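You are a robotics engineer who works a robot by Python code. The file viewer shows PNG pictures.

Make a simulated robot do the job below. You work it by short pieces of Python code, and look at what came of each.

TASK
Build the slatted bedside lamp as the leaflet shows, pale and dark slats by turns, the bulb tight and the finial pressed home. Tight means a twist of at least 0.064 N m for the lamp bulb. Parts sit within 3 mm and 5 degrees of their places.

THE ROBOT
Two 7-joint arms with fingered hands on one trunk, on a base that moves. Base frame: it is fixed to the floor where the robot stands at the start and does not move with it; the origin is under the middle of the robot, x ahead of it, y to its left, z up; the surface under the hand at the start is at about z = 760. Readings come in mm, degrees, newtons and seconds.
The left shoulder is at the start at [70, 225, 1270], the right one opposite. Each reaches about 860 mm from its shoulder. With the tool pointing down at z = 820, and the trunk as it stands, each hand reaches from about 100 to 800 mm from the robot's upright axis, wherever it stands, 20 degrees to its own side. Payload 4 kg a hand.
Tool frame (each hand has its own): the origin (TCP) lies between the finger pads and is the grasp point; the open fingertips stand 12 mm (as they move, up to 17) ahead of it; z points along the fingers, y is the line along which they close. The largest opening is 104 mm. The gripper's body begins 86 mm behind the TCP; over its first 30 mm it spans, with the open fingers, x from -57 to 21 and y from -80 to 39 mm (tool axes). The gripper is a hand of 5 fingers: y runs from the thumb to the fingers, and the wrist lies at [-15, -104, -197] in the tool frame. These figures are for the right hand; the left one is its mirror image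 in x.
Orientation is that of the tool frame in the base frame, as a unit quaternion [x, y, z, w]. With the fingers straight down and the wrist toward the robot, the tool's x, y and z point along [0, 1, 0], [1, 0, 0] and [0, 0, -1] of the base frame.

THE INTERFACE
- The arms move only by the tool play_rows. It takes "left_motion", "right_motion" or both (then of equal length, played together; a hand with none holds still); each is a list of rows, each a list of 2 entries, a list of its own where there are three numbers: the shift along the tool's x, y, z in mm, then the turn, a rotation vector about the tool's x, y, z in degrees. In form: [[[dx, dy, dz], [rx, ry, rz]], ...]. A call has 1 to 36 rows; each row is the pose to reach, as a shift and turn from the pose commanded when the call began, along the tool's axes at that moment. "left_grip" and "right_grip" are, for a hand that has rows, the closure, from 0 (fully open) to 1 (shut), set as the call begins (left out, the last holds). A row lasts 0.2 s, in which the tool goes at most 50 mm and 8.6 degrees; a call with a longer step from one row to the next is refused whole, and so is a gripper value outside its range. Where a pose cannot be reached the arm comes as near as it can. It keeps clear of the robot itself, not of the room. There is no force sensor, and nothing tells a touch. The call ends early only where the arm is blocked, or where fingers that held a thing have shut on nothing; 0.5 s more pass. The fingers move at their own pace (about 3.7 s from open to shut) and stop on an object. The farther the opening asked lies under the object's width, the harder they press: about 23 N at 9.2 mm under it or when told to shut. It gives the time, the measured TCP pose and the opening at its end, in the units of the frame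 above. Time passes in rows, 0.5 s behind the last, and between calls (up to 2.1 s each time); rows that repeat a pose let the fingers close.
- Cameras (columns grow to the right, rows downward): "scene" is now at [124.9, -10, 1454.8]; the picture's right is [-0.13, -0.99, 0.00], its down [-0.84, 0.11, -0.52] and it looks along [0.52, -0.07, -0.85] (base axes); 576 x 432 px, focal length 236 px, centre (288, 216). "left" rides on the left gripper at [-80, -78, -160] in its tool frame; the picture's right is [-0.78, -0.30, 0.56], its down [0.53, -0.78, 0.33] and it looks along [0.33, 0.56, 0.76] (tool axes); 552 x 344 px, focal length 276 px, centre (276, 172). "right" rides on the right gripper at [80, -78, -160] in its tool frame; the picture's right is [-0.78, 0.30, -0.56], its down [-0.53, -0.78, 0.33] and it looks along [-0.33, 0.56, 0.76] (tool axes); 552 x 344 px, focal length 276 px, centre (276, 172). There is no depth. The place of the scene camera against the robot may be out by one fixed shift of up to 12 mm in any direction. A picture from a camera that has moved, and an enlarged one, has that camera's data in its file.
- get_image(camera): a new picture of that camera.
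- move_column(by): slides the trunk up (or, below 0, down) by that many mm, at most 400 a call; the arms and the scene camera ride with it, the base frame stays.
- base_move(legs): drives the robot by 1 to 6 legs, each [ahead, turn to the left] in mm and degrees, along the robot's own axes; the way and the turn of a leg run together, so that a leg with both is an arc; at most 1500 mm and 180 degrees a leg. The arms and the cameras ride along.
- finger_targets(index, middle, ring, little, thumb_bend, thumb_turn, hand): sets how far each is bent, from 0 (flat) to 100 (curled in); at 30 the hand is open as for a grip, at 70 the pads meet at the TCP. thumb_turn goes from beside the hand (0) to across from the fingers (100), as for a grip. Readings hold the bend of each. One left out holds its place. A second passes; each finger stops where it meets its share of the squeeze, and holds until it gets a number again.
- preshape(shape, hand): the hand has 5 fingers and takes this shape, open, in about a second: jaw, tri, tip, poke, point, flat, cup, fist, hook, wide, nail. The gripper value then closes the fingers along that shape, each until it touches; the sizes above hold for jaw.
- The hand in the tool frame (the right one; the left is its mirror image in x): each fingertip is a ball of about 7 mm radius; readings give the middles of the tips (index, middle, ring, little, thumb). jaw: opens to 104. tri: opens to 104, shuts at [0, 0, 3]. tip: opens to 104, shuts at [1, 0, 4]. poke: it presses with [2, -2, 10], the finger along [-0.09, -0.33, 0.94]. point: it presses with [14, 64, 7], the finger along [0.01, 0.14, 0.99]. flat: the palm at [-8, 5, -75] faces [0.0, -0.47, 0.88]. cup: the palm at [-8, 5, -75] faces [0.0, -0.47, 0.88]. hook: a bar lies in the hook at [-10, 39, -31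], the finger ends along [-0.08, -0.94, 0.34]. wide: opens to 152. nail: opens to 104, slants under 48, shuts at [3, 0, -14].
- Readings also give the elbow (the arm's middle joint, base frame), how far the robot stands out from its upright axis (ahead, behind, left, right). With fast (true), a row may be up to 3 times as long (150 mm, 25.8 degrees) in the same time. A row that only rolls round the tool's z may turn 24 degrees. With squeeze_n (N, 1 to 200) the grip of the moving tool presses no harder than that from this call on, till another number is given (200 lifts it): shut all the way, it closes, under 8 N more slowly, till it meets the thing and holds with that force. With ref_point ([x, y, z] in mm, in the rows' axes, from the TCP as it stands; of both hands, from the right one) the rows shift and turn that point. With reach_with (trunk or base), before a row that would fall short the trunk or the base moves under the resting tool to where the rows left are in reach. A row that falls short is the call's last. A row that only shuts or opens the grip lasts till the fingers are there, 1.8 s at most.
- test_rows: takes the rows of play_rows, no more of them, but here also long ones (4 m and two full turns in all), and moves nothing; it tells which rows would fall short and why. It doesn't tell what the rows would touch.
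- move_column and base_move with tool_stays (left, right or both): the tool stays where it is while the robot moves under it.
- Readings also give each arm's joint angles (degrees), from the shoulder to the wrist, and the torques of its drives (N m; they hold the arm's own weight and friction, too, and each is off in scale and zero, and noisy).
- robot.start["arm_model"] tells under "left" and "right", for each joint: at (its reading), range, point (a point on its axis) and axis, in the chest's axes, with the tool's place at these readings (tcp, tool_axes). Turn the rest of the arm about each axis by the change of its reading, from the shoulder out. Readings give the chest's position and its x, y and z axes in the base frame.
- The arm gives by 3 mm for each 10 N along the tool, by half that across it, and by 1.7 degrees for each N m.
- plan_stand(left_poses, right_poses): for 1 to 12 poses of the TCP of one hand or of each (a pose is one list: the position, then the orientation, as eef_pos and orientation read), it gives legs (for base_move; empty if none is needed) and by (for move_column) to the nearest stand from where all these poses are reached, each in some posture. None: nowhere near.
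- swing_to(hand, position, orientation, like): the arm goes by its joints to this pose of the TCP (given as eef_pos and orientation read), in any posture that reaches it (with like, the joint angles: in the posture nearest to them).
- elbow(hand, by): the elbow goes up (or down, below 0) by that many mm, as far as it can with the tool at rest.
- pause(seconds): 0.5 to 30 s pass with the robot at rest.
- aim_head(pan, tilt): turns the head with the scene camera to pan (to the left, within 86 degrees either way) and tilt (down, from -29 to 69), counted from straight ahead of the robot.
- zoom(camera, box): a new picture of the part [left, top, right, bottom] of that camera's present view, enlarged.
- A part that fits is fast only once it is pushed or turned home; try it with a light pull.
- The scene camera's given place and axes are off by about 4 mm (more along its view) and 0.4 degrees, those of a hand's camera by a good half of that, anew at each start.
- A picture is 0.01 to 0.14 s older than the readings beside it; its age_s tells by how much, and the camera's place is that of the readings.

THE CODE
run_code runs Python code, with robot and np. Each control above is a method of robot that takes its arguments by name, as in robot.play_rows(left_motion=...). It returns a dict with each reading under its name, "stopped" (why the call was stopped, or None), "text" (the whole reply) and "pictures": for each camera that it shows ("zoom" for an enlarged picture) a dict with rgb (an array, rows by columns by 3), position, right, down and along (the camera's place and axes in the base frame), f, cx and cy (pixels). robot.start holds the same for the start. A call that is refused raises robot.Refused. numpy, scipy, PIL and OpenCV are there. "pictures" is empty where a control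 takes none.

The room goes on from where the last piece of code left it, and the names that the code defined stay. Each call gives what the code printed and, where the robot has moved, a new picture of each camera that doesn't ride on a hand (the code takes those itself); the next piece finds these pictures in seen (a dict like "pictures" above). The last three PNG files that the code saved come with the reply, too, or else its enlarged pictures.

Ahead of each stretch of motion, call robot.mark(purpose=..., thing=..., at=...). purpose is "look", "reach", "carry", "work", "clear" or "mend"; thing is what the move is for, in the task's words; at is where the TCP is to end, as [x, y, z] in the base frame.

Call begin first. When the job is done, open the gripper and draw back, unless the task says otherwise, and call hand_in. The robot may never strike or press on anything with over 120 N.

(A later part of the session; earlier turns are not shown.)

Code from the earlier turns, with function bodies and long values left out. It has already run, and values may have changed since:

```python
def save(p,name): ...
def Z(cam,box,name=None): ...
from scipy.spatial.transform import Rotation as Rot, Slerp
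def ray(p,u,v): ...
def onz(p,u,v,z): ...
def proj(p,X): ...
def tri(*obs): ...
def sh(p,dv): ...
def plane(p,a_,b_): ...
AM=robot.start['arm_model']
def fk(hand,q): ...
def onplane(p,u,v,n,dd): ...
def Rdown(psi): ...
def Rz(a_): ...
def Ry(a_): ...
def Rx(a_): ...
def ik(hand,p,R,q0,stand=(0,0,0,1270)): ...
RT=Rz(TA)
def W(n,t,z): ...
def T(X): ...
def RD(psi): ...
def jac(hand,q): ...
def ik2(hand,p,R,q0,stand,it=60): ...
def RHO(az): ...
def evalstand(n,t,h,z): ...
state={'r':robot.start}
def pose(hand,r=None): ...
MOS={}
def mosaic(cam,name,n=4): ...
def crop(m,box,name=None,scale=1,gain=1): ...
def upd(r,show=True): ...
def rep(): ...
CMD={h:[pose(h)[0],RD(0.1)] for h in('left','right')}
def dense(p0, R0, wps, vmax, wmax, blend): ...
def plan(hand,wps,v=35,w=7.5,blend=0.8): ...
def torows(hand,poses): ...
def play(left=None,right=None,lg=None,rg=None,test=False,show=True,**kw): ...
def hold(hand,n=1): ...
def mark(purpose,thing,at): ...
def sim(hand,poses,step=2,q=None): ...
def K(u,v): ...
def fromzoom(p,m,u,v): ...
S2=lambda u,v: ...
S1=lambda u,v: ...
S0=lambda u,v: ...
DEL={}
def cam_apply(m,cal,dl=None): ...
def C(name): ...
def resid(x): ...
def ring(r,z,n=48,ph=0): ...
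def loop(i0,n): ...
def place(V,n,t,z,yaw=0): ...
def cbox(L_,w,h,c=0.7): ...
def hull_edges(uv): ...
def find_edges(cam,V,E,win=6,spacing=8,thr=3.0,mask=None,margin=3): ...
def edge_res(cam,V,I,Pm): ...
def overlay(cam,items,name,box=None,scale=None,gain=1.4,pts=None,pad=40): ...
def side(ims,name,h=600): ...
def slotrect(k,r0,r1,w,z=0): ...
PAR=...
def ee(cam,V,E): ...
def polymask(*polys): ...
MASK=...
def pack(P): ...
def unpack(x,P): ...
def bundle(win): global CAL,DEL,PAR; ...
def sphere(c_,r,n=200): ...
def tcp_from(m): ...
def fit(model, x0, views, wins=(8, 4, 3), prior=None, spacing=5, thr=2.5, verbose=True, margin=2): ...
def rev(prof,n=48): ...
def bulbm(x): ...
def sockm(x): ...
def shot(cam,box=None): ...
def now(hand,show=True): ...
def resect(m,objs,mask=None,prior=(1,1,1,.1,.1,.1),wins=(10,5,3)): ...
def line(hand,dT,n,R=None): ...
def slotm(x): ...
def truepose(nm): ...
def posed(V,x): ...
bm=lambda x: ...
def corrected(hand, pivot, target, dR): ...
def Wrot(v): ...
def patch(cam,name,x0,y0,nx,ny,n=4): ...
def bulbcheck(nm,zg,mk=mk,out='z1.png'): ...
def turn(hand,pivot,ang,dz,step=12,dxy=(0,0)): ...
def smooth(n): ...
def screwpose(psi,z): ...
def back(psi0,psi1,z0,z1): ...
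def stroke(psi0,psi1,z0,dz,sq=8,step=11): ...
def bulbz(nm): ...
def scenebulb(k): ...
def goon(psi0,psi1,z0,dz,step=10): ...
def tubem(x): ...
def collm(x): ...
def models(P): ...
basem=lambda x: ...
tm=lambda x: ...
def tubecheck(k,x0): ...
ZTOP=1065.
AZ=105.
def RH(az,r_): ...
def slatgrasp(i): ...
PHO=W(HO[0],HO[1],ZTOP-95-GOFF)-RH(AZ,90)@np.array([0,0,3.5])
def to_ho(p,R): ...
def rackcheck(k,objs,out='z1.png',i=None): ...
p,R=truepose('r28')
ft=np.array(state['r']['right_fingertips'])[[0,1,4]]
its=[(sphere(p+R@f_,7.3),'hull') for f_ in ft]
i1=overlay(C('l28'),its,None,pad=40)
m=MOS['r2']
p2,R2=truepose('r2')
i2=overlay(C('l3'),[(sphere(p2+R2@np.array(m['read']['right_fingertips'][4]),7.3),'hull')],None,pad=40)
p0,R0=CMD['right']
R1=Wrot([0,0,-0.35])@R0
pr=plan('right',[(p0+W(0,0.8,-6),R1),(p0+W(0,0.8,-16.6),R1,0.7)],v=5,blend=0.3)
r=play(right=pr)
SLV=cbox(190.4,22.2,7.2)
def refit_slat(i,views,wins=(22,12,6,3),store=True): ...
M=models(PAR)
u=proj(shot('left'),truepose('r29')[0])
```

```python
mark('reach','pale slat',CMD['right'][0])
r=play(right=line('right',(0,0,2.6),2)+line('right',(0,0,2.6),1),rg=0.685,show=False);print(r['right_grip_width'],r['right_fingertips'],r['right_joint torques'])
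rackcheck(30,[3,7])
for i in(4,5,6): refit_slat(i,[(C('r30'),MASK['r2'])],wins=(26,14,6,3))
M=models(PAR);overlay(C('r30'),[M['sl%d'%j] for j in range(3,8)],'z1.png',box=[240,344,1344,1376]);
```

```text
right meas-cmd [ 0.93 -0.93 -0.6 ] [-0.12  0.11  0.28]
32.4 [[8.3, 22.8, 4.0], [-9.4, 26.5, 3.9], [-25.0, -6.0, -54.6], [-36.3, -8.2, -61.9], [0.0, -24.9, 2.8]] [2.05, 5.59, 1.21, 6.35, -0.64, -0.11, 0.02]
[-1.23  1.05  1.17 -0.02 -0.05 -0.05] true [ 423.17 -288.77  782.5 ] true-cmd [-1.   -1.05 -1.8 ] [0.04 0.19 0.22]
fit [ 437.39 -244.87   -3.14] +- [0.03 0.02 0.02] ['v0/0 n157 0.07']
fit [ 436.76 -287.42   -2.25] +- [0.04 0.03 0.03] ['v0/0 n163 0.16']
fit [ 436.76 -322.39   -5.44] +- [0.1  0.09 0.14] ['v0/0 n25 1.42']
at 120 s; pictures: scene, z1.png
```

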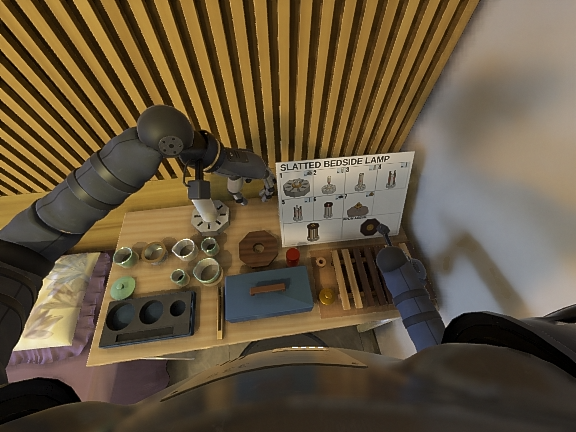

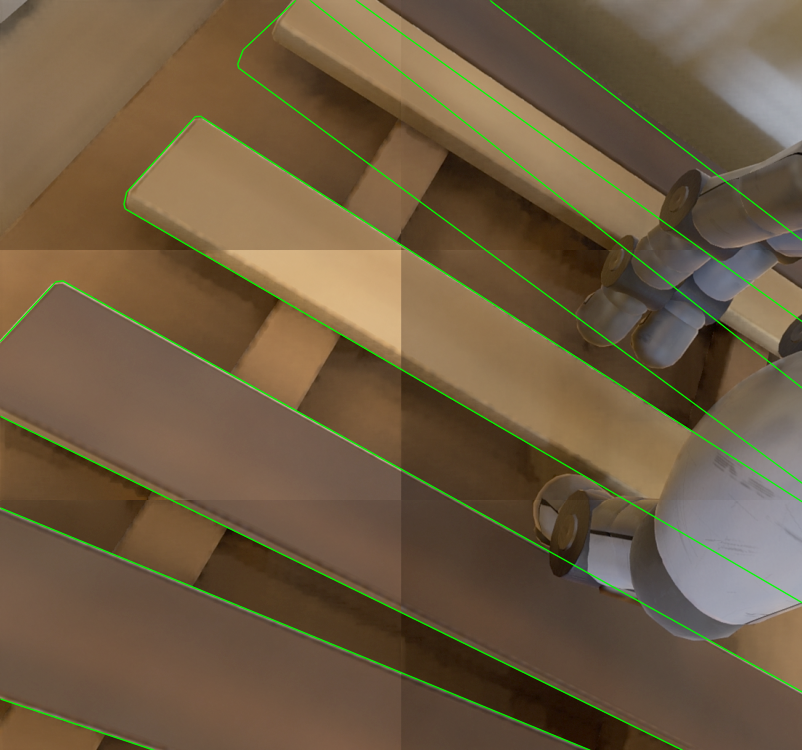

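```python
mosaic('right','r30');DEL['r30']=resect(MOS['r30'],['sl3','leaf'],MASK['r2'],prior=(1,1,1,.07,.07,.07));print(DEL['r30'],T(truepose('r30')[0]))
mosaic('left','l30');DEL['l30']=resect(MOS['l30'],['leaf','cap']+['sl%d'%i for i in range(4)],MASK['l3'])
PAR['sl'][4+18:7+18]=[438,-341,-1]
for i in(4,5,6,7): refit_slat(i,[(C('r30'),MASK['r2']),(C('l30'),None)],wins=(10,6,3))
M=models(PAR);overlay(C('r30'),[M['sl%d'%j] for j in range(3,8)],'z1.png',box=[200,100,1344,1200],gain=1.7)
crop(MOS['r30'],[400,100,1344,900],'z2.png',gain=1.7)
Z('left',[330,0,470,87],'z3.png');
```

```text
[-0.92  1.16  0.92  0.01 -0.01 -0.03] [ 422.93 -288.74  782.9 ]
fit [ 437.21 -244.9    -3.17] +- [0.03 0.02 0.02] ['v0/0 n172 0.11', 'v1/0 n88 0.49']
fit [ 436.57 -287.55   -2.29] +- [0.04 0.02 0.02] ['v0/0 n163 0.13', 'v1/0 n85 0.66']
fit [ 438.28 -345.05    1.36] +- [0.15 0.04 0.04] ['v0/0 n110 0.13', 'v1/0 n61 0.76']
fit [ 435.21 -367.24    1.38] +- [0.07 0.07 0.07] ['v0/0 n63 0.19', 'v1/0 n33 0.75']
at 120 s; pictures: z1.png, z2.png, z3.png
```

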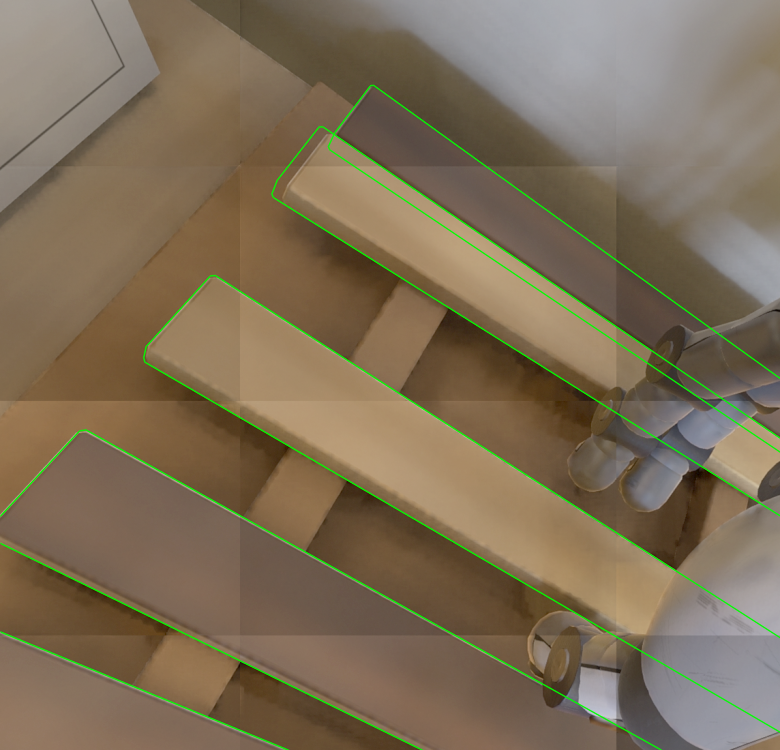

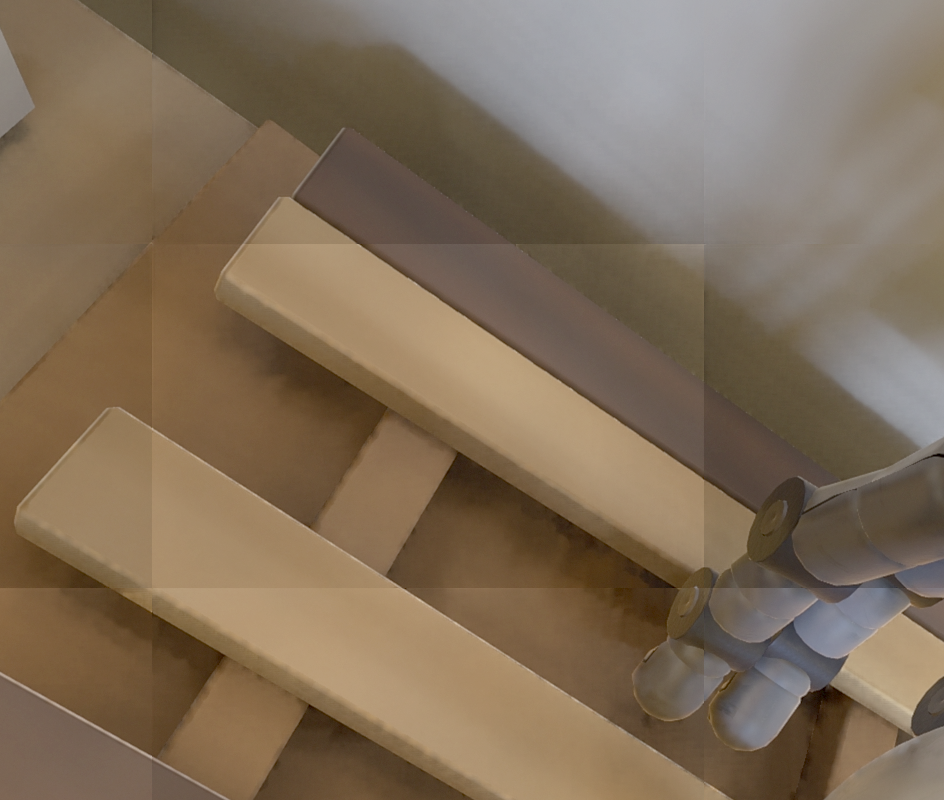

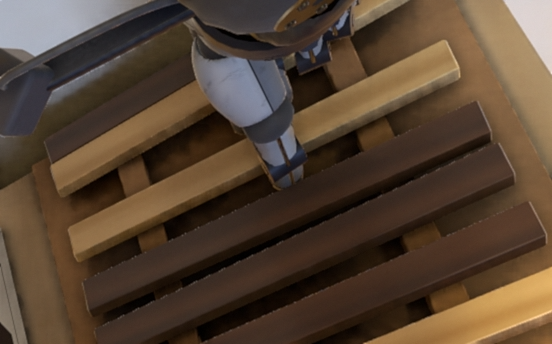

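```python
pr=line('right',(-0.5,1.0,-1.7),1,Rz(-1.0)@CMD['right'][1])*4
r=play(right=pr,rg=1,squeeze_n=8,show=False);print(r['right_grip_width'],r['right_fingertips'],r['right_joint torques'])
p,R=rackcheck(31,[3,4,6])
sm=lambda x:[(posed(SLV,x),'hull')]
x31,pts=fit(sm,[436.6,-286.5,777.8,0,0,-2.3],[(C('r31'),MASK['r2'])],prior=[1,4,.5,5,2,4],wins=(20,10,5,3),spacing=10,thr=2)
print((posed(np.array([[0,0,0],[95,0,0.],[0,-11,0]]),x31)-p)@R)
overlay(C('r31'),sm(x31),'z1.png',pad=60);
```

```text
right meas-cmd [ 0.3  -0.97  0.9 ] [0.1  0.23 0.24]
17.0 [[9.0, 14.8, 4.1], [-8.2, 15.6, 4.0], [-24.4, -7.0, -59.9], [-35.8, -8.5, -65.0], [-0.1, -17.2, 2.9]] [3.1, 4.77, 1.53, 6.17, -0.76, -0.27, 0.07]
[-0.42  0.93  0.81 -0.05 -0.01  0.06] true [ 422.33 -287.47  781.8 ] true-cmd [-1.34 -0.75 -0.8 ] [0.01 0.25 0.21]
fit [ 436.79 -287.91  777.84    1.13   -0.03    0.04] +- [0.11 0.18 0.45 1.12 0.34 0.15] ['v0/0 n164 0.09']
[[ 14.48  -0.14   3.9 ]
 [109.4   -4.03   3.43]
 [ 14.93  10.85   4.11]]
at 122 s; pictures: scene, z1.png
```

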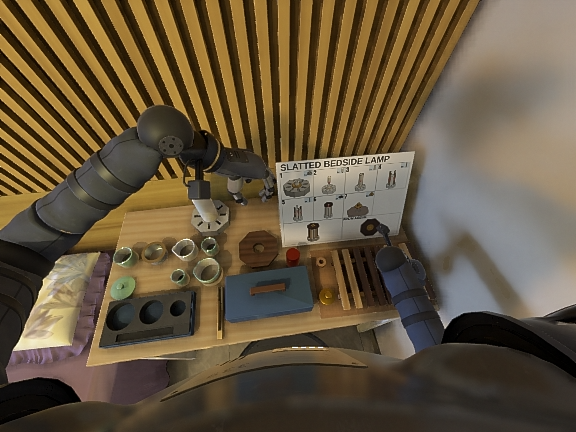

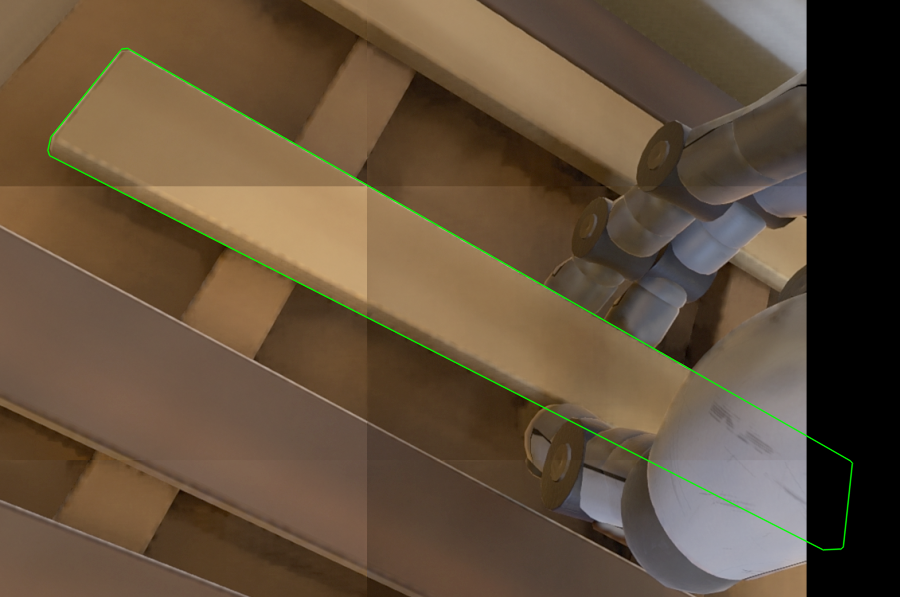

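```python
def frame(x): return W(*x[:3]),RT@Rot.from_rotvec(np.radians(x[3:6])).as_matrix()
def fit_slat(c0,R0,views,prior=(3,3,3,4,4,4),wins=(20,10,5,3),verbose=True):
    def mod(x): return [(SLV@(R0@Rot.from_rotvec(np.radians(x[3:])).as_matrix()).T+c0+R0@x[:3],'hull')]
    x,pts=fit(mod,np.zeros(6),views,prior=prior,wins=wins,spacing=8,thr=1.8,verbose=verbose)
    return c0+R0@x[:3],R0@Rot.from_rotvec(np.radians(x[3:])).as_matrix(),pts
def slatitem(c_,R_): return [(SLV@R_.T+c_,'hull')]
c_,Rs=frame(x31);INR=(R.T@(c_-p),R.T@Rs)
p0,R0=CMD['right']
pr=plan('right',[(p0+[0,0,8],R0,0.4),(p0+[0,0,40],R0)],v=14,blend=0.5)
mark('carry','pale slat',PHO)
r=play(right=pr,show=False);print(r['right_grip_width'],r['right_fingertips'])
p,R=rackcheck(32,[3,4])
c_,Rs,_=fit_slat(p+R@INR[0],R@INR[1],[(C('r32'),MASK['r2'])],prior=(1,1,.5,4,3,3))
INR=(R.T@(c_-p),R.T@Rs);print(INR)
overlay(C('r32'),slatitem(c_,Rs),'z1.png',pad=60);
```

```text
right meas-cmd [-0.06  0.19  1.  ] [0.11 0.12 0.24]
16.3 [[8.9, 14.2, 3.8], [-9.4, 14.8, 4.7], [-24.8, -4.8, -64.5], [-36.8, -5.6, -69.5], [-0.2, -18.6, 3.4]]
[ 0.9  -0.07  0.54  0.01  0.   -0.03] true [ 421.33 -287.12  824.61] true-cmd [-2.35 -0.4   2.01] [-0.03  0.24  0.22]
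fit [ 0.15  0.23  0.05 -0.03  0.11 -0.75] +- [0.1  0.19 0.42 1.02 0.31 0.14] ['v0/0 n203 0.08']
(array([14.62, -0.37,  3.84]), array([[ 1.  , -0.03, -0.  ],
       [-0.03, -1.  ,  0.02],
       [-0.  , -0.02, -1.  ]]))
at 123 s; pictures: scene, z1.png
```

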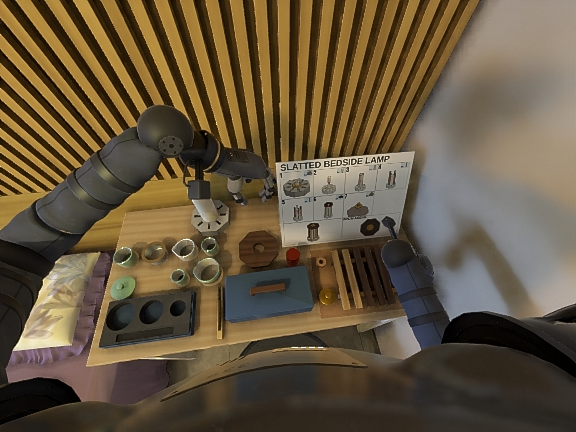

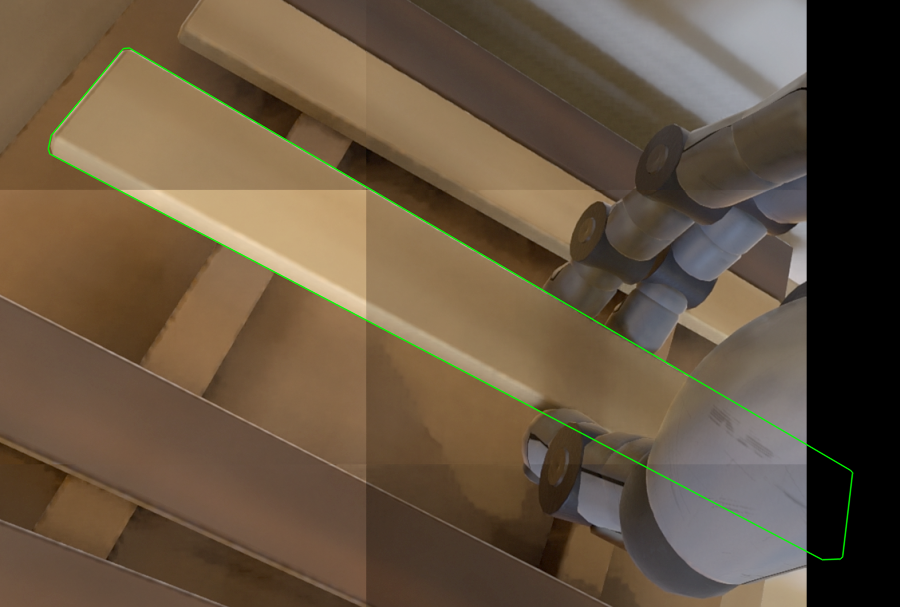

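```python
FL=np.diag([1.,-1,-1])
HO=np.array([557.,130.3])
def ho_pose(INR):
    Rs=RH(AZ,90)@FL;R=Rs@INR[1].T;return W(HO[0],HO[1],ZTOP-95.2)-R@INR[0],R
def to_ho(INR):
    ph_,Rh=ho_pose(INR);pt=T(CMD['right'][0]);ph=T(ph_);mid=lambda k,z:W(pt[0]+(ph[0]-pt[0])*k,pt[1]+(ph[1]-pt[1])*k,z)
    return [(mid(0.35,890),RH(45,15)),(mid(0.7,935),RH(85,48)),(ph_,Rh)]
pr=plan('right',to_ho(INR),v=35,w=7.6,blend=1.2)
print(play(right=pr,test=True))
mark('carry','pale slat',pr[-1][0])
r=play(right=pr);print(r['right_grip_width'],r['right_fingertips'])
mosaic('left','l33');mosaic('right','r33');patch('scene','s33',150,110,2,2)
DEL['l33']=resect(MOS['l33'],['leaf','cap'],MASK['l3'],prior=(.7,.7,.7,.05,.05,.05),wins=(5,3))
p,R=truepose('r33');it=slatitem(p+R@INR[0],R@INR[1])
overlay(C('l33'),it,'z1.png',box=[0,0,2208,1376],scale=0.55);overlay(C('r33'),it,'z2.png',box=[0,0,2208,1376],scale=0.55);overlay(C('s33'),it,'z3.png',pad=120);
```

```text
(24, 'every row is in reach\nright fingertips at the last pose, as now bent (base frame): [[583.0, 55.0, 964.0], [583.0, 55.0, 946.0], [571.0, -15.0, 931.0], [570.0, -21.0, 919.0], [551.0, 51.0, 956.0]]')
t 127.0 stopped stopped in row 18 (right hand): the arm was blocked; the commanded pose is now the measured one chest [ 118.04  109.91 1349.3 ]
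  left T [ 556.3   130.01 1099.5 ] y [ 0.26 -0.96 -0.  ] z [-0.  0. -1.] w 30.6 q [ 52.  32. -55. 116.  69. -77.  -6.] elbow [ 424.  495. 1182.]
  right T [522.27  17.43 936.8 ] y [ 1.   -0.05 -0.03] z [ 0.03  0.8  -0.6 ] w 16.3 q [ -6.  46. -35. 115.  36. -20.  62.] elbow [ 182. -342. 1111.]
STOPPED t: 127.0
left_eef_pos: [568.7, 54.3, 1099.5]
left_orientation: [0.998, 0.065, -0.001, -0.001]
left_grip_width: 30.6
left_shape: tri
left_bend: [59.0, 59.0, 95.0, 96.0, 58.0, 100.0]
left_fingertips: [[-8.8, 20.4, 4.0], [9.1, 20.6, 3.6], [25.9, -7.6, -54.9], [36.9, -8.4, -61.5], [0.0, -23.2, 3.0]]
left_joint angles: [52.4, 31.9, -55.1, 115.9, 69.2, -76.7, -5.7]
left_joint torques: [17.02, 1.1, 5.6, 3.42, 0.19, 0.69, -0.09]
left_elbow: [486.5, 434.1, 1181.5]
right_eef_pos: [519.9, -52.7, 936.8]
right_orientation: [0.692, 0.565, 0.339, -0.295]
right_grip_width: 16.3
right_shape: tri
right_bend: [64.0, 64.0, 100.0, 100.0, 62.0, 100.0]
right_fingertips: [[8.9, 14.2, 3.8], [-9.4, 14.8, 4.7], [-24.8, -4.8, -64.5], [-36.8, -5.6, -69.5], [-0.2, -18.6, 3.4]]
right_joint angles: [-6.0, 45.5, -35.2, 114.9, 35.9, -20.5, 62.4]
right_joint torques: [6.04, 6.99, 3.1, 7.09, 0.08, 0.89, 0.02]
right_elbow: [134.1, -363.2, 1111.0]
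right joints allow a turn about the tool's z of: [140.0, -320.0]
trunk travel left (down, up): [-844.0, 96.0]
robot x, y, heading: [132.4, 91.4, -7.7]
stands out: [504.0, 270.0, 462.0, 533.0]
chest position: [131.7, 93.1, 1349.3]
chest axes: [[0.9914, -0.131, 0.0], [0.131, 0.9914, -0.0002], [0.0, 0.0002, 1.0]]
head pan, tilt: [-7.7, 58.4]
stopped in row 18 (right hand): the arm was blocked; the commanded pose is now the measured one
16.3 [[8.9, 14.2, 3.8], [-9.4, 14.8, 4.7], [-24.8, -4.8, -64.5], [-36.8, -5.6, -69.5], [-0.2, -18.6, 3.4]]
at 127 s; pictures: scene, z1.png, z2.png, z3.png
```

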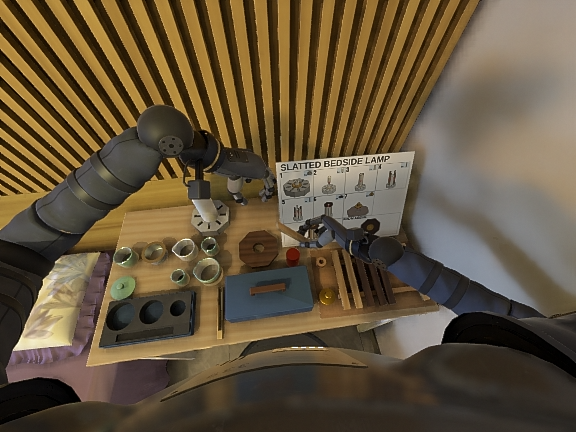

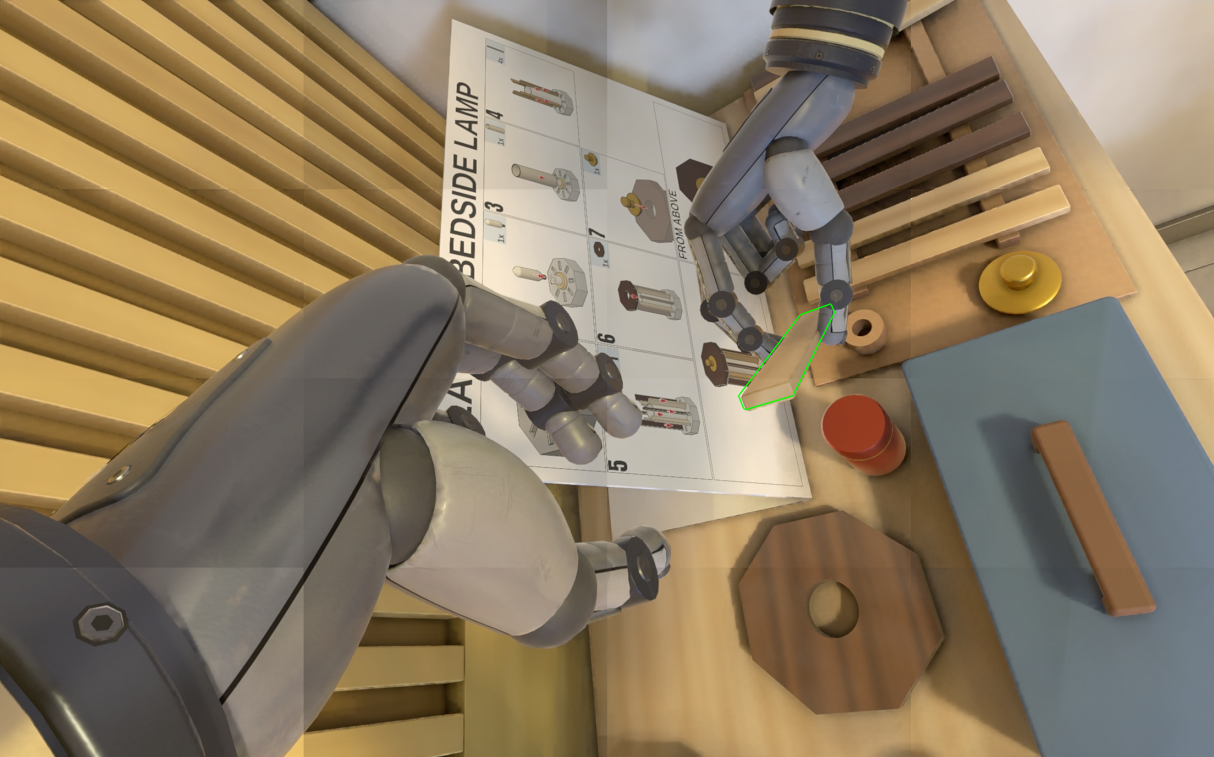

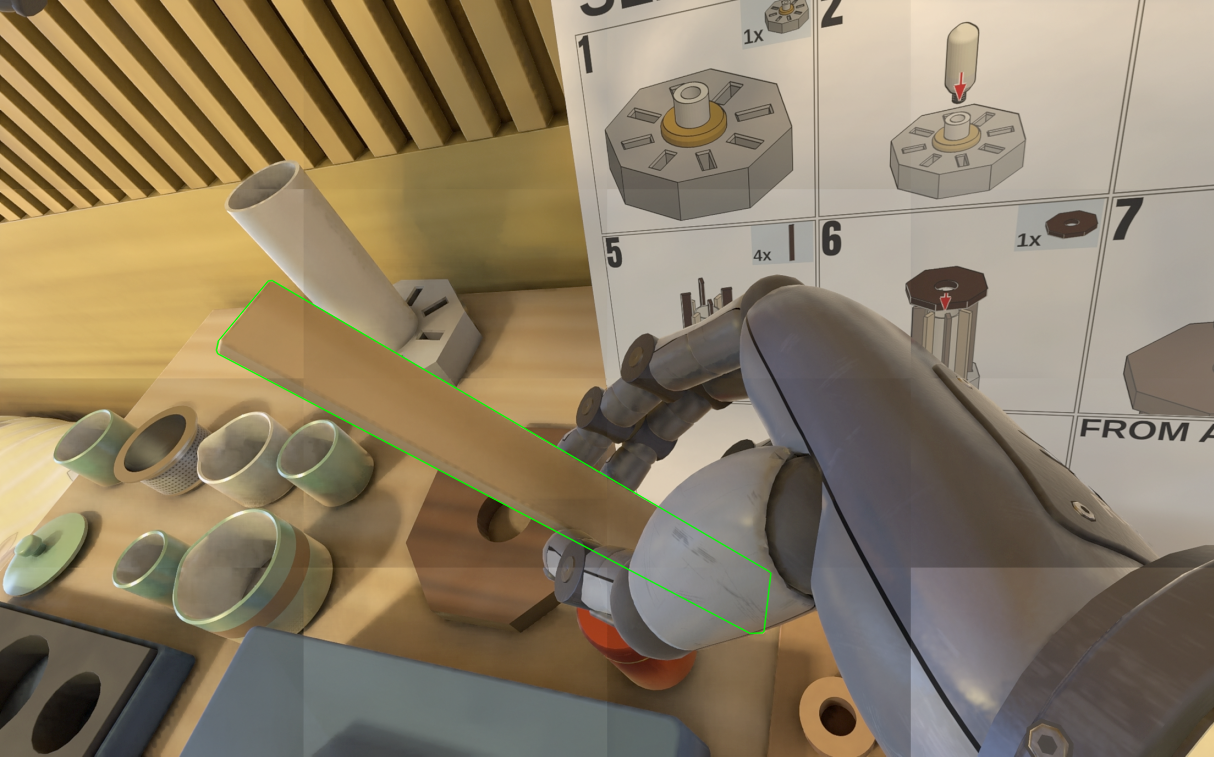

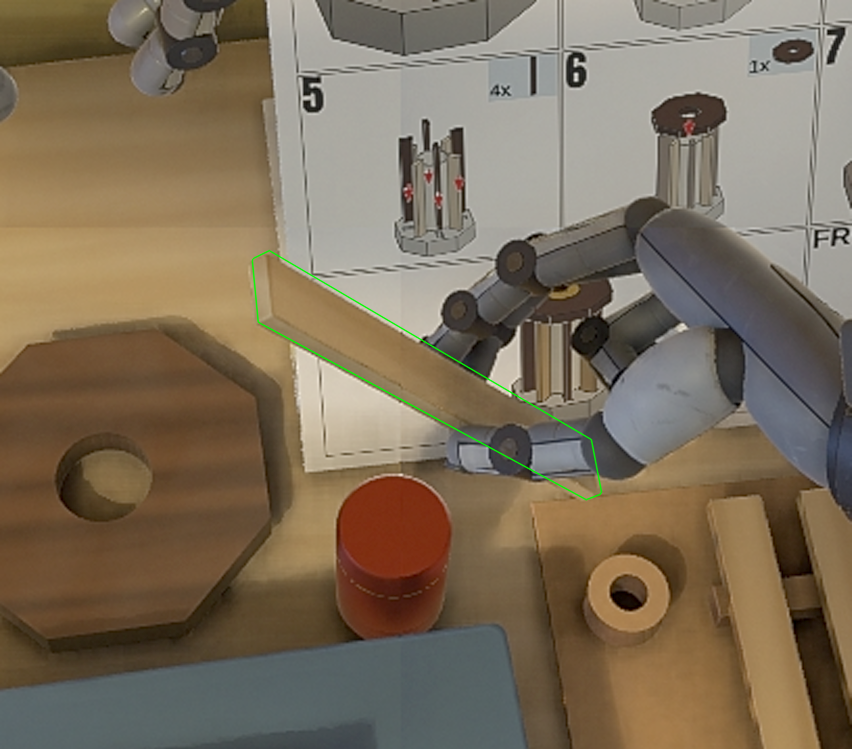

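```python
pr_blocked=pr
def track(hand,q,poses,Wt=np.ones(7),k=0.,qn=None,sub=2,lam=0.02,chest=None):
    c=chest if chest is not None else state['r']['chest position'];Rb=Rz(-7.55);o=np.array(c);q=np.array(q,float);out=[]
    t0,R0,_,_=fk(hand,q);prev=(Rb@t0+o,Rb@R0);Wi=np.diag(1/Wt)
    rg=np.array(AM[hand]['range'])
    for p,R in poses:
        dv=Rot.from_matrix(R@prev[1].T).as_rotvec()
        for j in range(sub):
            f_=(j+1)/sub;pc=Rb.T@(prev[0]+(p-prev[0])*f_-o);Rc=Rb.T@Rot.from_rotvec(dv*f_).as_matrix()@prev[1]
            for it in range(2):
                t,Rt,pts,J=jac(hand,q);e_=np.r_[pc-t,300*Rot.from_matrix(Rc@Rt.T).as_rotvec()]
                Jp=Wi@J.T@np.linalg.inv(J@Wi@J.T+lam**2*np.eye(6));dq=Jp@e_
                if k and it==0: dq+=(np.eye(7)-Jp@J)@(k*(qn-q))*0.2/sub
                q=np.clip(q+dq,rg[:,0],rg[:,1])
        prev=(p,R);out.append((q.copy(),T(Rb@fk(hand,q)[2][3]+o)))
    return out
q32=MOS['r32']['read']['right_joint angles'];print(q32)
for q,el in track('right',q32,pr_blocked)[1::2]: print(q.round(0),el.round(0))
pa=dense(W(603.5,-44,1120.4),RD(0),[(W(570,-150,990),RD(-15)),(W(495,-255,900),RD(-50)),(W(410,-290,875),RD(-90))],35,7.5,1.5)
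print(track('right',AM['right']['at'],pa)[-1],MOS['r2']['read']['right_joint angles'])
pa=[screwpose(68-165*k,877) for k in smooth(18)]
for a_,b_ in(('l10','l11'),('l22','l23')):print(MOS[a_]['read']['left_joint angles'],track('left',MOS[a_]['read']['left_joint angles'],pa)[-1],MOS[b_]['read']['left_joint angles'])
```

```text
[-19.3, 13.7, 1.7, 109.4, -23.4, -93.4, 94.3]
[-20.  14.   1. 111. -23. -92.  94.] [  99. -195. 1041.]
[-23.  16.  -4. 117. -23. -87.  90.] [  82. -203. 1049.]
[-26.  19.  -9. 123. -22. -81.  86.] [  69. -218. 1059.]
[-27.  23. -13. 127. -19. -73.  82.] [  67. -238. 1068.]
[-27.  27. -15. 129. -11. -64.  79.] [  72. -261. 1077.]
[-25.  33. -17. 128.   1. -52.  76.] [  88. -289. 1087.]
[-19.  39. -21. 124.  14. -39.  71.] [ 119. -316. 1096.]
[ -9.  44. -32. 117.  29. -25.  66.] [ 167. -339. 1107.]
[ 10.  49. -54. 108.  52.  -6.  59.] [ 239. -355. 1128.]
[ 40.  47. -94.  96.  55.  21.  76.] [ 344. -341. 1164.]
[  46.   38. -102.   84.   49.   35.   92.] [ 381. -301. 1156.]
[  46.   35. -103.   81.   48.   39.   95.] [ 388. -290. 1152.]
(array([-18.58,  -5.05,  17.26, 120.49, -34.15, -88.72,  69.21]), array([ 101.63,  -92.09, 1031.16])) [-22.3, 12.6, 6.0, 120.5, -23.4, -97.7, 85.8]
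[32.8, 2.5, -28.0, 63.8, -20.4, -92.7, 90.0] (array([  56.51,   16.23,  -49.1 ,   23.68,   88.08,  -78.48, -105.05]), array([ 462.09,  413.51, 1183.21])) [54.2, 18.1, -48.0, 29.4, 86.9, -78.3, -102.0]
[33.0, 2.5, -28.7, 62.5, -19.9, -92.1, 90.8] (array([  56.59,   16.29,  -49.58,   23.68,   88.53,  -78.38, -105.05]), array([ 462.19,  413.75, 1183.49])) [54.7, 17.4, -49.7, 27.0, 88.9, -77.6, -103.3]
at 127 s; pictures: none, as the robot has not moved
```

```python
LEAFN=np.array([-np.sin(np.radians(60)),0,np.cos(np.radians(60))])
HANDR=np.array([[110,11,4],[110,-11,4],[-80,11,4],[-80,-11,4],[15,55,-30],[-50,45,-40],[-58,30,-80],[24,40,-86],[0,-50,-40],[80,-78,-160],[-15,-104,-197]],float);HRAD=np.array([4,4,4,4,5,5,5,5,12,30,50.])
def clear_r(p,R):
    X=(HANDR@R.T+p)@RT;d1=(X-[574,0,764])@LEAFN-HRAD
    d1=np.maximum(d1,np.maximum(X[:,1]-70,X[:,2]-1025)-HRAD)
    def boxd(lo,hi): return np.linalg.norm(np.maximum(0,np.maximum(np.array(lo)-X,X-np.array(hi))),axis=1)-HRAD
    return min(d1.min(),boxd([345,-5,0],[490,255,830]).min(),boxd([400,65,0],[435,180,853]).min(),boxd([500,18,0],[546,64,831]).min(),boxd([365,-80,0],[420,-25,805]).min())
def via_path(p0,R0,ph_,Rh,x):
    pt=T(p0);ph=T(ph_)
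    mid=lambda k,dn,z:W(pt[0]+(ph[0]-pt[0])*k+dn,pt[1]+(ph[1]-pt[1])*k,z)
    sl=Slerp([0,1],Rot.from_matrix([R0,Rh]))
    return [(mid(x[0],x[2],x[4]),Wrot(x[6:9])@sl(1/3).as_matrix()),(mid(x[1],x[3],x[5]),Wrot(x[9:12])@sl(2/3).as_matrix()),(ph_,Rh)]
p0=W(424,-288,822);R0=RD(-92);ph_,Rh=ho_pose(INR)
def ev(x,verbose=False,p0=p0,q=q32):
    ps=dense(p0,R0,via_path(p0,R0,ph_,Rh,x),35,7.6,1.2);tr=track('right',q,ps,sub=1)
    el=min(e[1] for _,e in tr);cl_=min(clear_r(*a_) for a_ in ps);Q=np.array([q_ for q_,_ in tr])
    if verbose:
        for (p,R),(q_,e) in list(zip(ps,tr))[1::2]: print(T(p).round(0),q_.round(0),e.round(0),round(clear_r(p,R)))
    return len(ps),round(el),round(cl_),Q[:,1].min().round(0),np.abs(np.diff(Q,axis=0)).max().round(0),Q[-1].round(0)
for k1,k2 in((.33,.67),(.15,.45),(.55,.85)):
    for o in([0,0,0],[0,0,-12],[0,0,-25],[0,0,15],[0,-15,0],[15,0,0]):
        print(k1,o,ev(np.r_[k1,k2,-15,-15,890,935,o,o]))
```

```text
0.33 [0, 0, 0] (21, -309, 30, np.float64(14.0), np.float64(27.0), array([  4.,  17., -28.,  81., 120., -44., -17.]))
0.33 [0, 0, -12] (21, -343, 30, np.float64(11.0), np.float64(25.0), array([ 44.,  36., -99.,  81.,  43.,  37.,  97.]))
0.33 [0, 0, -25] (22, -323, 29, np.float64(5.0), np.float64(14.0), array([ 33.,  36., -82.,  81.,  22.,  32., 111.]))
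0.33 [0, 0, 15] (22, -292, 30, np.float64(10.0), np.float64(12.0), array([  1.,  10., -17.,  81., 108., -52., -12.]))
0.33 [0, -15, 0] (22, -345, 29, np.float64(14.0), np.float64(14.0), array([ 33.,  36., -82.,  81.,  21.,  32., 112.]))
0.33 [15, 0, 0] (22, -239, 26, np.float64(8.0), np.float64(11.0), array([  0.,   8., -15.,  81., 105., -54., -12.]))
0.15 [0, 0, 0] (23, -333, 32, np.float64(13.0), np.float64(10.0), array([  2.,  13., -21.,  81., 111., -50., -14.]))
0.15 [0, 0, -12] (22, -388, 32, np.float64(14.0), np.float64(35.0), array([ 41.,  36., -95.,  81.,  38.,  36., 100.]))
0.15 [0, 0, -25] (22, -352, 32, np.float64(11.0), np.float64(18.0), array([ 37.,  36., -88.,  81.,  30.,  34., 106.]))
0.15 [0, 0, 15] (24, -343, 32, np.float64(9.0), np.float64(11.0), array([  1.,   9., -16.,  81., 107., -53., -12.]))
0.15 [0, -15, 0] (24, -387, 31, np.float64(14.0), np.float64(11.0), array([ 30.,  35., -77.,  81.,  15.,  32., 116.]))
0.15 [15, 0, 0] (24, -261, 31, np.float64(4.0), np.float64(10.0), array([ -0.,   4.,  -9.,  81.,  99., -58., -11.]))
0.55 [0, 0, 0] (23, -378, 23, np.float64(-23.0), np.float64(265.0), array([ -66.,  -23., -147.,    2., -164., -115.,  172.]))
0.55 [0, 0, -12] (24, -321, 22, np.float64(4.0), np.float64(19.0), array([ 40.,  36., -93.,  81.,  36.,  35., 102.]))
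0.55 [0, 0, -25] (25, -305, 21, np.float64(-1.0), np.float64(10.0), array([ 29.,  35., -75.,  81.,  12.,  31., 118.]))
0.55 [0, 0, 15] (22, -244, 25, np.float64(12.0), np.float64(16.0), array([  2.,  12., -20.,  81., 111., -50., -13.]))
0.55 [0, -15, 0] (22, -316, 15, np.float64(11.0), np.float64(12.0), array([ 32.,  36., -80.,  81.,  19.,  32., 113.]))
0.55 [15, 0, 0] (22, -254, 16, np.float64(9.0), np.float64(21.0), array([  3.,  15., -24.,  81., 115., -47., -15.]))
at 127 s; pictures: none, as the robot has not moved
```

```python
for o in([12,0,5],[15,0,5],[20,0,0]): print(o,ev(np.r_[.33,.67,-15,-15,895,940,o,o]))
mark('mend','pale slat',CMD['right'][0])
r=upd(robot.elbow(hand='right',by=-68))
p,R=now('right')
def pred(hand,poses,step=3):
    tr=track(hand,state['r'][hand+'_joint angles'],poses,sub=1);Q=np.array([q_ for q_,_ in tr]);E=np.array([e for _,e in tr])
    print(' pred',hand,len(poses),'elbow t',E[:,1].min().round(),E[:,1].max().round(),'qmin',Q.min(0).round(),'qmax',Q.max(0).round(),'step',np.abs(np.diff(Q,axis=0)).max().round() if len(Q)>1 else 0,'end',Q[-1].round());return E[:,1].min()
pr=plan('right',[(ph_,Rh)],w=6.5,v=30);pred('right',pr);print(min(clear_r(*a_) for a_ in pr));print(play(right=pr,test=True))
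```

```text
[12, 0, 5] (21, -250, 30, np.float64(8.0), np.float64(11.0), array([  0.,   8., -14.,  81., 104., -55., -11.]))
[15, 0, 5] (22, -241, 29, np.float64(6.0), np.float64(10.0), array([ -0.,   6., -12.,  81., 102., -56., -11.]))
[20, 0, 0] (22, -217, 29, np.float64(5.0), np.float64(10.0), array([ -0.,   5., -10.,  81., 100., -58., -11.]))
t 128.4 stopped None chest [ 117.32  110.72 1349.3 ]
  left T [ 554.86  130.92 1099.7 ] y [ 0.26 -0.96 -0.  ] z [-0. -0. -1.] w 30.6 q [ 52.  32. -55. 116.  69. -77.  -6.] elbow [ 424.  495. 1182.]
  right T [522.57  17.47 936.8 ] y [ 1.   -0.05 -0.03] z [ 0.03  0.8  -0.59] w 16.3 q [-18.  18.  -7. 115.  54. -44.  20.] elbow [ 113. -216. 1045.]
  now right [522.19  16.06 937.44] err [-0.09 -1.38  0.64] [ 0.08 -0.05  0.04]
 pred right 9 elbow t -215.0 -150.0 qmin [-18.   7. -13.  80.  55. -55. -11.] qmax [  0.  18.  -7. 114. 103. -43.  20.] step 9.0 end [  0.   7. -13.  80. 103. -55. -11.]
33.095776339738514
(9, 'every row is in reach\nright fingertips at the last pose, as now bent (base frame): [[584.0, 55.0, 964.0], [584.0, 55.0, 946.0], [572.0, -15.0, 930.0], [571.0, -21.0, 919.0], [552.0, 51.0, 956.0]]')
at 128 s; pictures: scene
```

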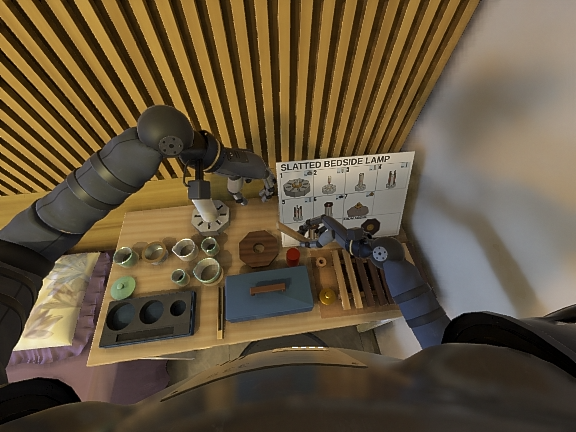

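```python
mark('carry','pale slat',pr[-1][0])
r=play(right=pr)
PR_=(.8,.8,.8,.06,.06,.06)
def hocheck(k,show=True):
    ln,rn,sn='l%d'%k,'r%d'%k,'s%d'%k
    patch('left',ln,190,86,3,3);patch('right',rn,60,86,2,3);patch('scene',sn,170,130,2,2)
    DEL[ln]=resect(MOS[ln],['leaf','cap'],MASK['l3'],prior=PR_,wins=(6,3));DEL[sn]=resect(MOS[sn],['leaf','base'],prior=PR_,wins=(4,2))
    DEL[rn]=resect(MOS[rn],['wall','leaf'],MASK['r2'],prior=PR_,wins=(6,3))
    pl_,Rl=truepose(ln);p,R=truepose(rn)
    print('L true-cmd',T(pl_-CMD['left'][0]),'R true-cmd',T(p-CMD['right'][0]))
    return ln,rn,sn
ln,rn,sn=hocheck(34)
p,R=truepose(rn);it=slatitem(p+R@INR[0],R@INR[1])
overlay(C(ln),it,'z1.png',box=[760,344,2208,1376],scale=0.75);overlay(C(rn),it+[models(PAR)['wall']],'z2.png',box=[240,344,1344,1376],scale=0.75);overlay(C(sn),it,'z3.png',pad=80);
```

```text
t 130.5 stopped None chest [ 119.02  108.63 1348.6 ]
  left T [ 555.53  129.7  1098.5 ] y [ 0.26 -0.96 -0.  ] z [-0.  0. -1.] w 30.6 q [ 52.  32. -55. 116.  69. -77.  -6.] elbow [ 424.  495. 1182.]
  right T [558.92 125.52 953.7 ] y [ 0.97  0.24 -0.03] z [-0.24  0.97 -0.01] w 16.7 q [  1.  11. -18.  80. 108. -51. -13.] elbow [ 213. -171. 1025.]
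   right meas-cmd [ 1.03 -1.   -1.49] [-0.4  -0.   -0.19]
Traceback (most recent call last):
  File "code65", line 13, in <module>
    ln,rn,sn=hocheck(34)
             ~~~~~~~^^^^
  File "code65", line 7, in hocheck
    patch('left',ln,190,86,3,3);patch('right',rn,60,86,2,3);patch('scene',sn,170,130,2,2)
    ~~~~~^^^^^^^^^^^^^^^^^^^^^^
  File "code34", line 17, in patch
    p=Z(cam,[l_,t_,l_+w//n,t_+h//n]);big[t_*n:t_*n+h,l_*n:l_*n+w]=p['rgb']
  File "code2", line 3, in Z
    p=robot.zoom(camera=cam,box=[int(b) for b in box])['pictures']['zoom']
      ~~~~~~~~~~^^^^^^^^^^^^^^^^^^^^^^^^^^^^^^^^^^^^^^
Refused: 604 is not a number from 0 to 552
at 131 s; pictures: scene, 594_zoom.png, 595_zoom.png
```

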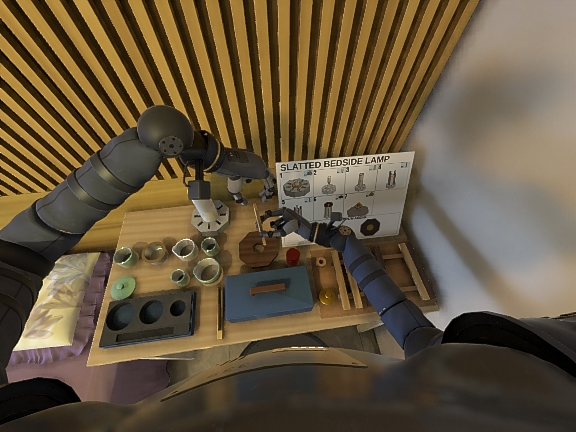

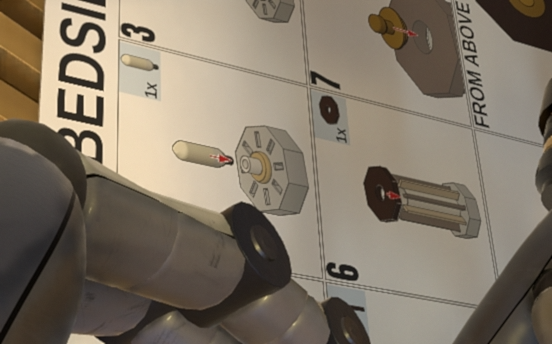

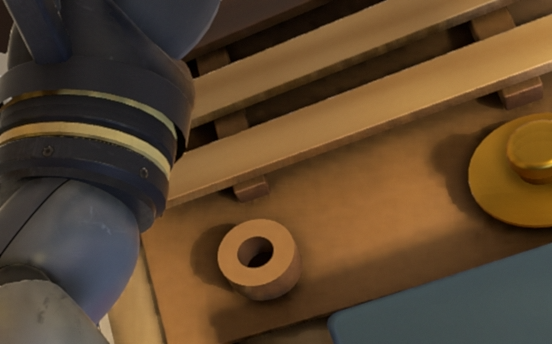

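```python
def hocheck(k,show=True):
    ln,rn,sn='l%d'%k,'r%d'%k,'s%d'%k
    patch('left',ln,190,0,2,4);patch('right',rn,0,86,3,2);patch('scene',sn,170,150,2,1)
    DEL[ln]=resect(MOS[ln],['leaf','cap'],MASK['l3'],prior=PR_,wins=(6,3));DEL[sn]=resect(MOS[sn],['leaf','base'],prior=PR_,wins=(4,2))
    DEL[rn]=resect(MOS[rn],['wall','leaf'],MASK['r2'],prior=PR_,wins=(6,3))
    pl_,Rl=truepose(ln);p,R=truepose(rn)
    print('L true-cmd',T(pl_-CMD['left'][0]),'R true-cmd',T(p-CMD['right'][0]))
    return ln,rn,sn
ln,rn,sn=hocheck(34)
p,R=truepose(rn);it=slatitem(p+R@INR[0],R@INR[1])
overlay(C(ln),it,'z1.png',box=[760,344,1864,1376],scale=0.75);overlay(C(rn),it+[models(PAR)['wall']],'z2.png',box=[0,344,1656,1032],scale=0.75);overlay(C(sn),it,'z3.png',pad=80);
```

```text
L true-cmd [-3.95 -0.39 -0.54] R true-cmd [ 0.26 -0.34 -1.25]
at 131 s; pictures: z1.png, z2.png, z3.png
```

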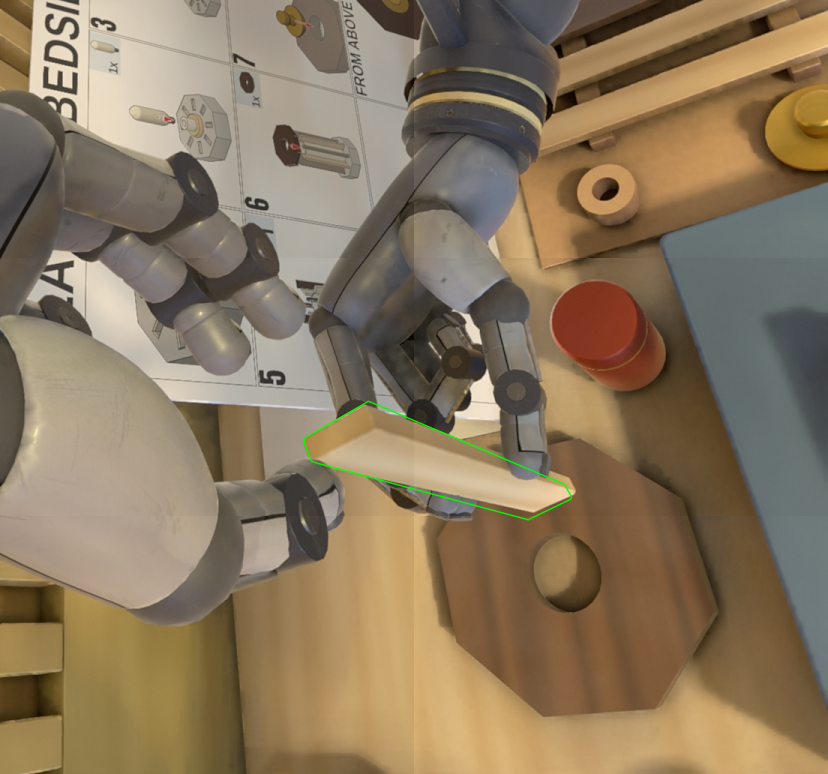

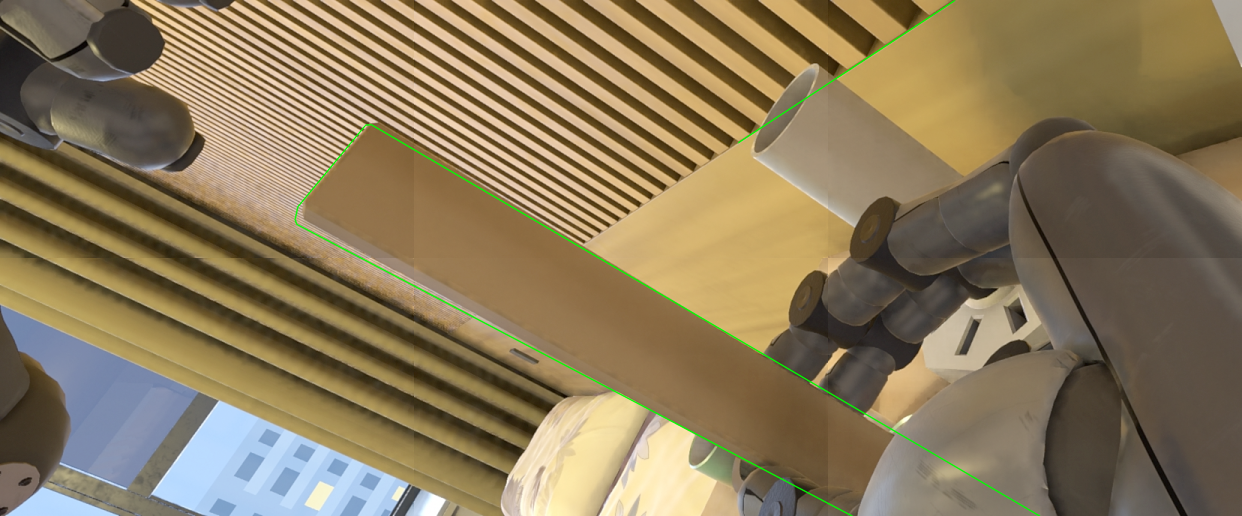

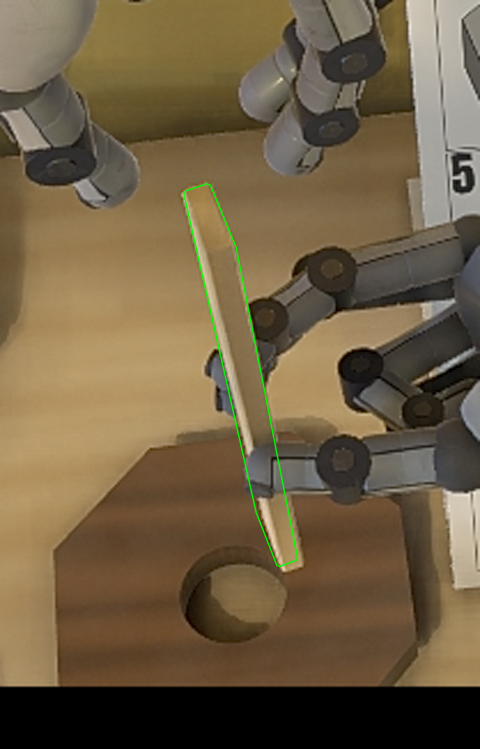

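```python
def ho_fit(ln,rn,sn,out='z1.png'):
    p,R=truepose(rn)
    c_,Rs,pts=fit_slat(p+R@INR[0],R@INR[1],[(C(ln),None),(C(rn),MASK['r2']),(C(sn),None)],wins=(14,8,4,3))
    print('slat top',T(c_+Rs[:,0]*95.2),'axis',T(Rs[:,0]).round(3).tolist(),'az',np.degrees(np.arctan2(-T(Rs[:,2])[1],-T(Rs[:,2])[0])).round(1))
    side([overlay(C(n),slatitem(c_,Rs),None,pad=30) for n in(ln,rn,sn)],out,380);return c_,Rs
c_,Rs=ho_fit(ln,rn,sn)
def left_grasp(ln,c_,Rs,b=0,depth=13):
    # tool: z along -u, y along slat +z axis, then tilted by b about y
    Rl=np.stack([np.cross(Rs[:,2],-Rs[:,0]),Rs[:,2],-Rs[:,0]],1)@Ry(b)
    pt=c_+Rs[:,0]*(95.2-depth)-Rl@np.array([1.9,-0.7,3.6])
    p,R=truepose(ln);return pt+(CMD['left'][0]-p),CMD['left'][1]@R.T@Rl
pg,Rg=left_grasp(ln,c_,Rs);print(T(pg),T(Rg))
pl=plan('left',[(pg+Rs[:,0]*22,Rg),(pg,Rg,0.8)],v=14,blend=0.5)
mark('reach','pale slat',pg)
r=play(left=pl,lg=0.8,show=False);print(r['left_fingertips'])
ln,rn,sn=hocheck(35);c_,Rs=ho_fit(ln,rn,sn)
p,R=truepose(ln);print('in tool',R.T@(c_+Rs[:,0]*82-p))
Z('right',[40,60,200,190],'z2.png');
```

```text
fit [-0.33  0.83  0.97 -1.3   0.49 -1.38] +- [0.04 0.03 0.04 0.25 0.03 0.03] ['v0/0 n91 0.41', 'v1/0 n201 0.63', 'v2/0 n40 0.85']
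slat top [ 558.46  130.8  1063.37] axis [0.019, 0.02, 1.0] az 103.7
[ 560.56  129.87 1054.57] [[ 0.97  0.23 -0.02]
 [ 0.23 -0.97 -0.02]
 [-0.02  0.02 -1.  ]]
   left meas-cmd [-4.56  0.1   0.13] [0.19 0.13 0.24]
[[-8.6, 16.6, 3.4], [9.2, 16.9, 4.0], [25.9, -7.6, -54.9], [36.1, -7.9, -62.1], [-0.1, -17.5, 3.1]]
L true-cmd [-3.36 -0.31 -0.06] R true-cmd [ 0.27 -0.37 -1.32]
fit [-0.33  0.64  0.08  0.13  1.87 -0.07] +- [0.04 0.03 0.03 0.23 0.03 0.02] ['v0/0 n109 0.41', 'v1/0 n197 0.69', 'v2/0 n40 1.08']
slat top [ 555.76  133.5  1063.24] axis [-0.009, 0.039, 0.999] az 105.1
in tool [-0.35 -3.7   4.41]
at 132 s; pictures: scene, z1.png, z2.png
```

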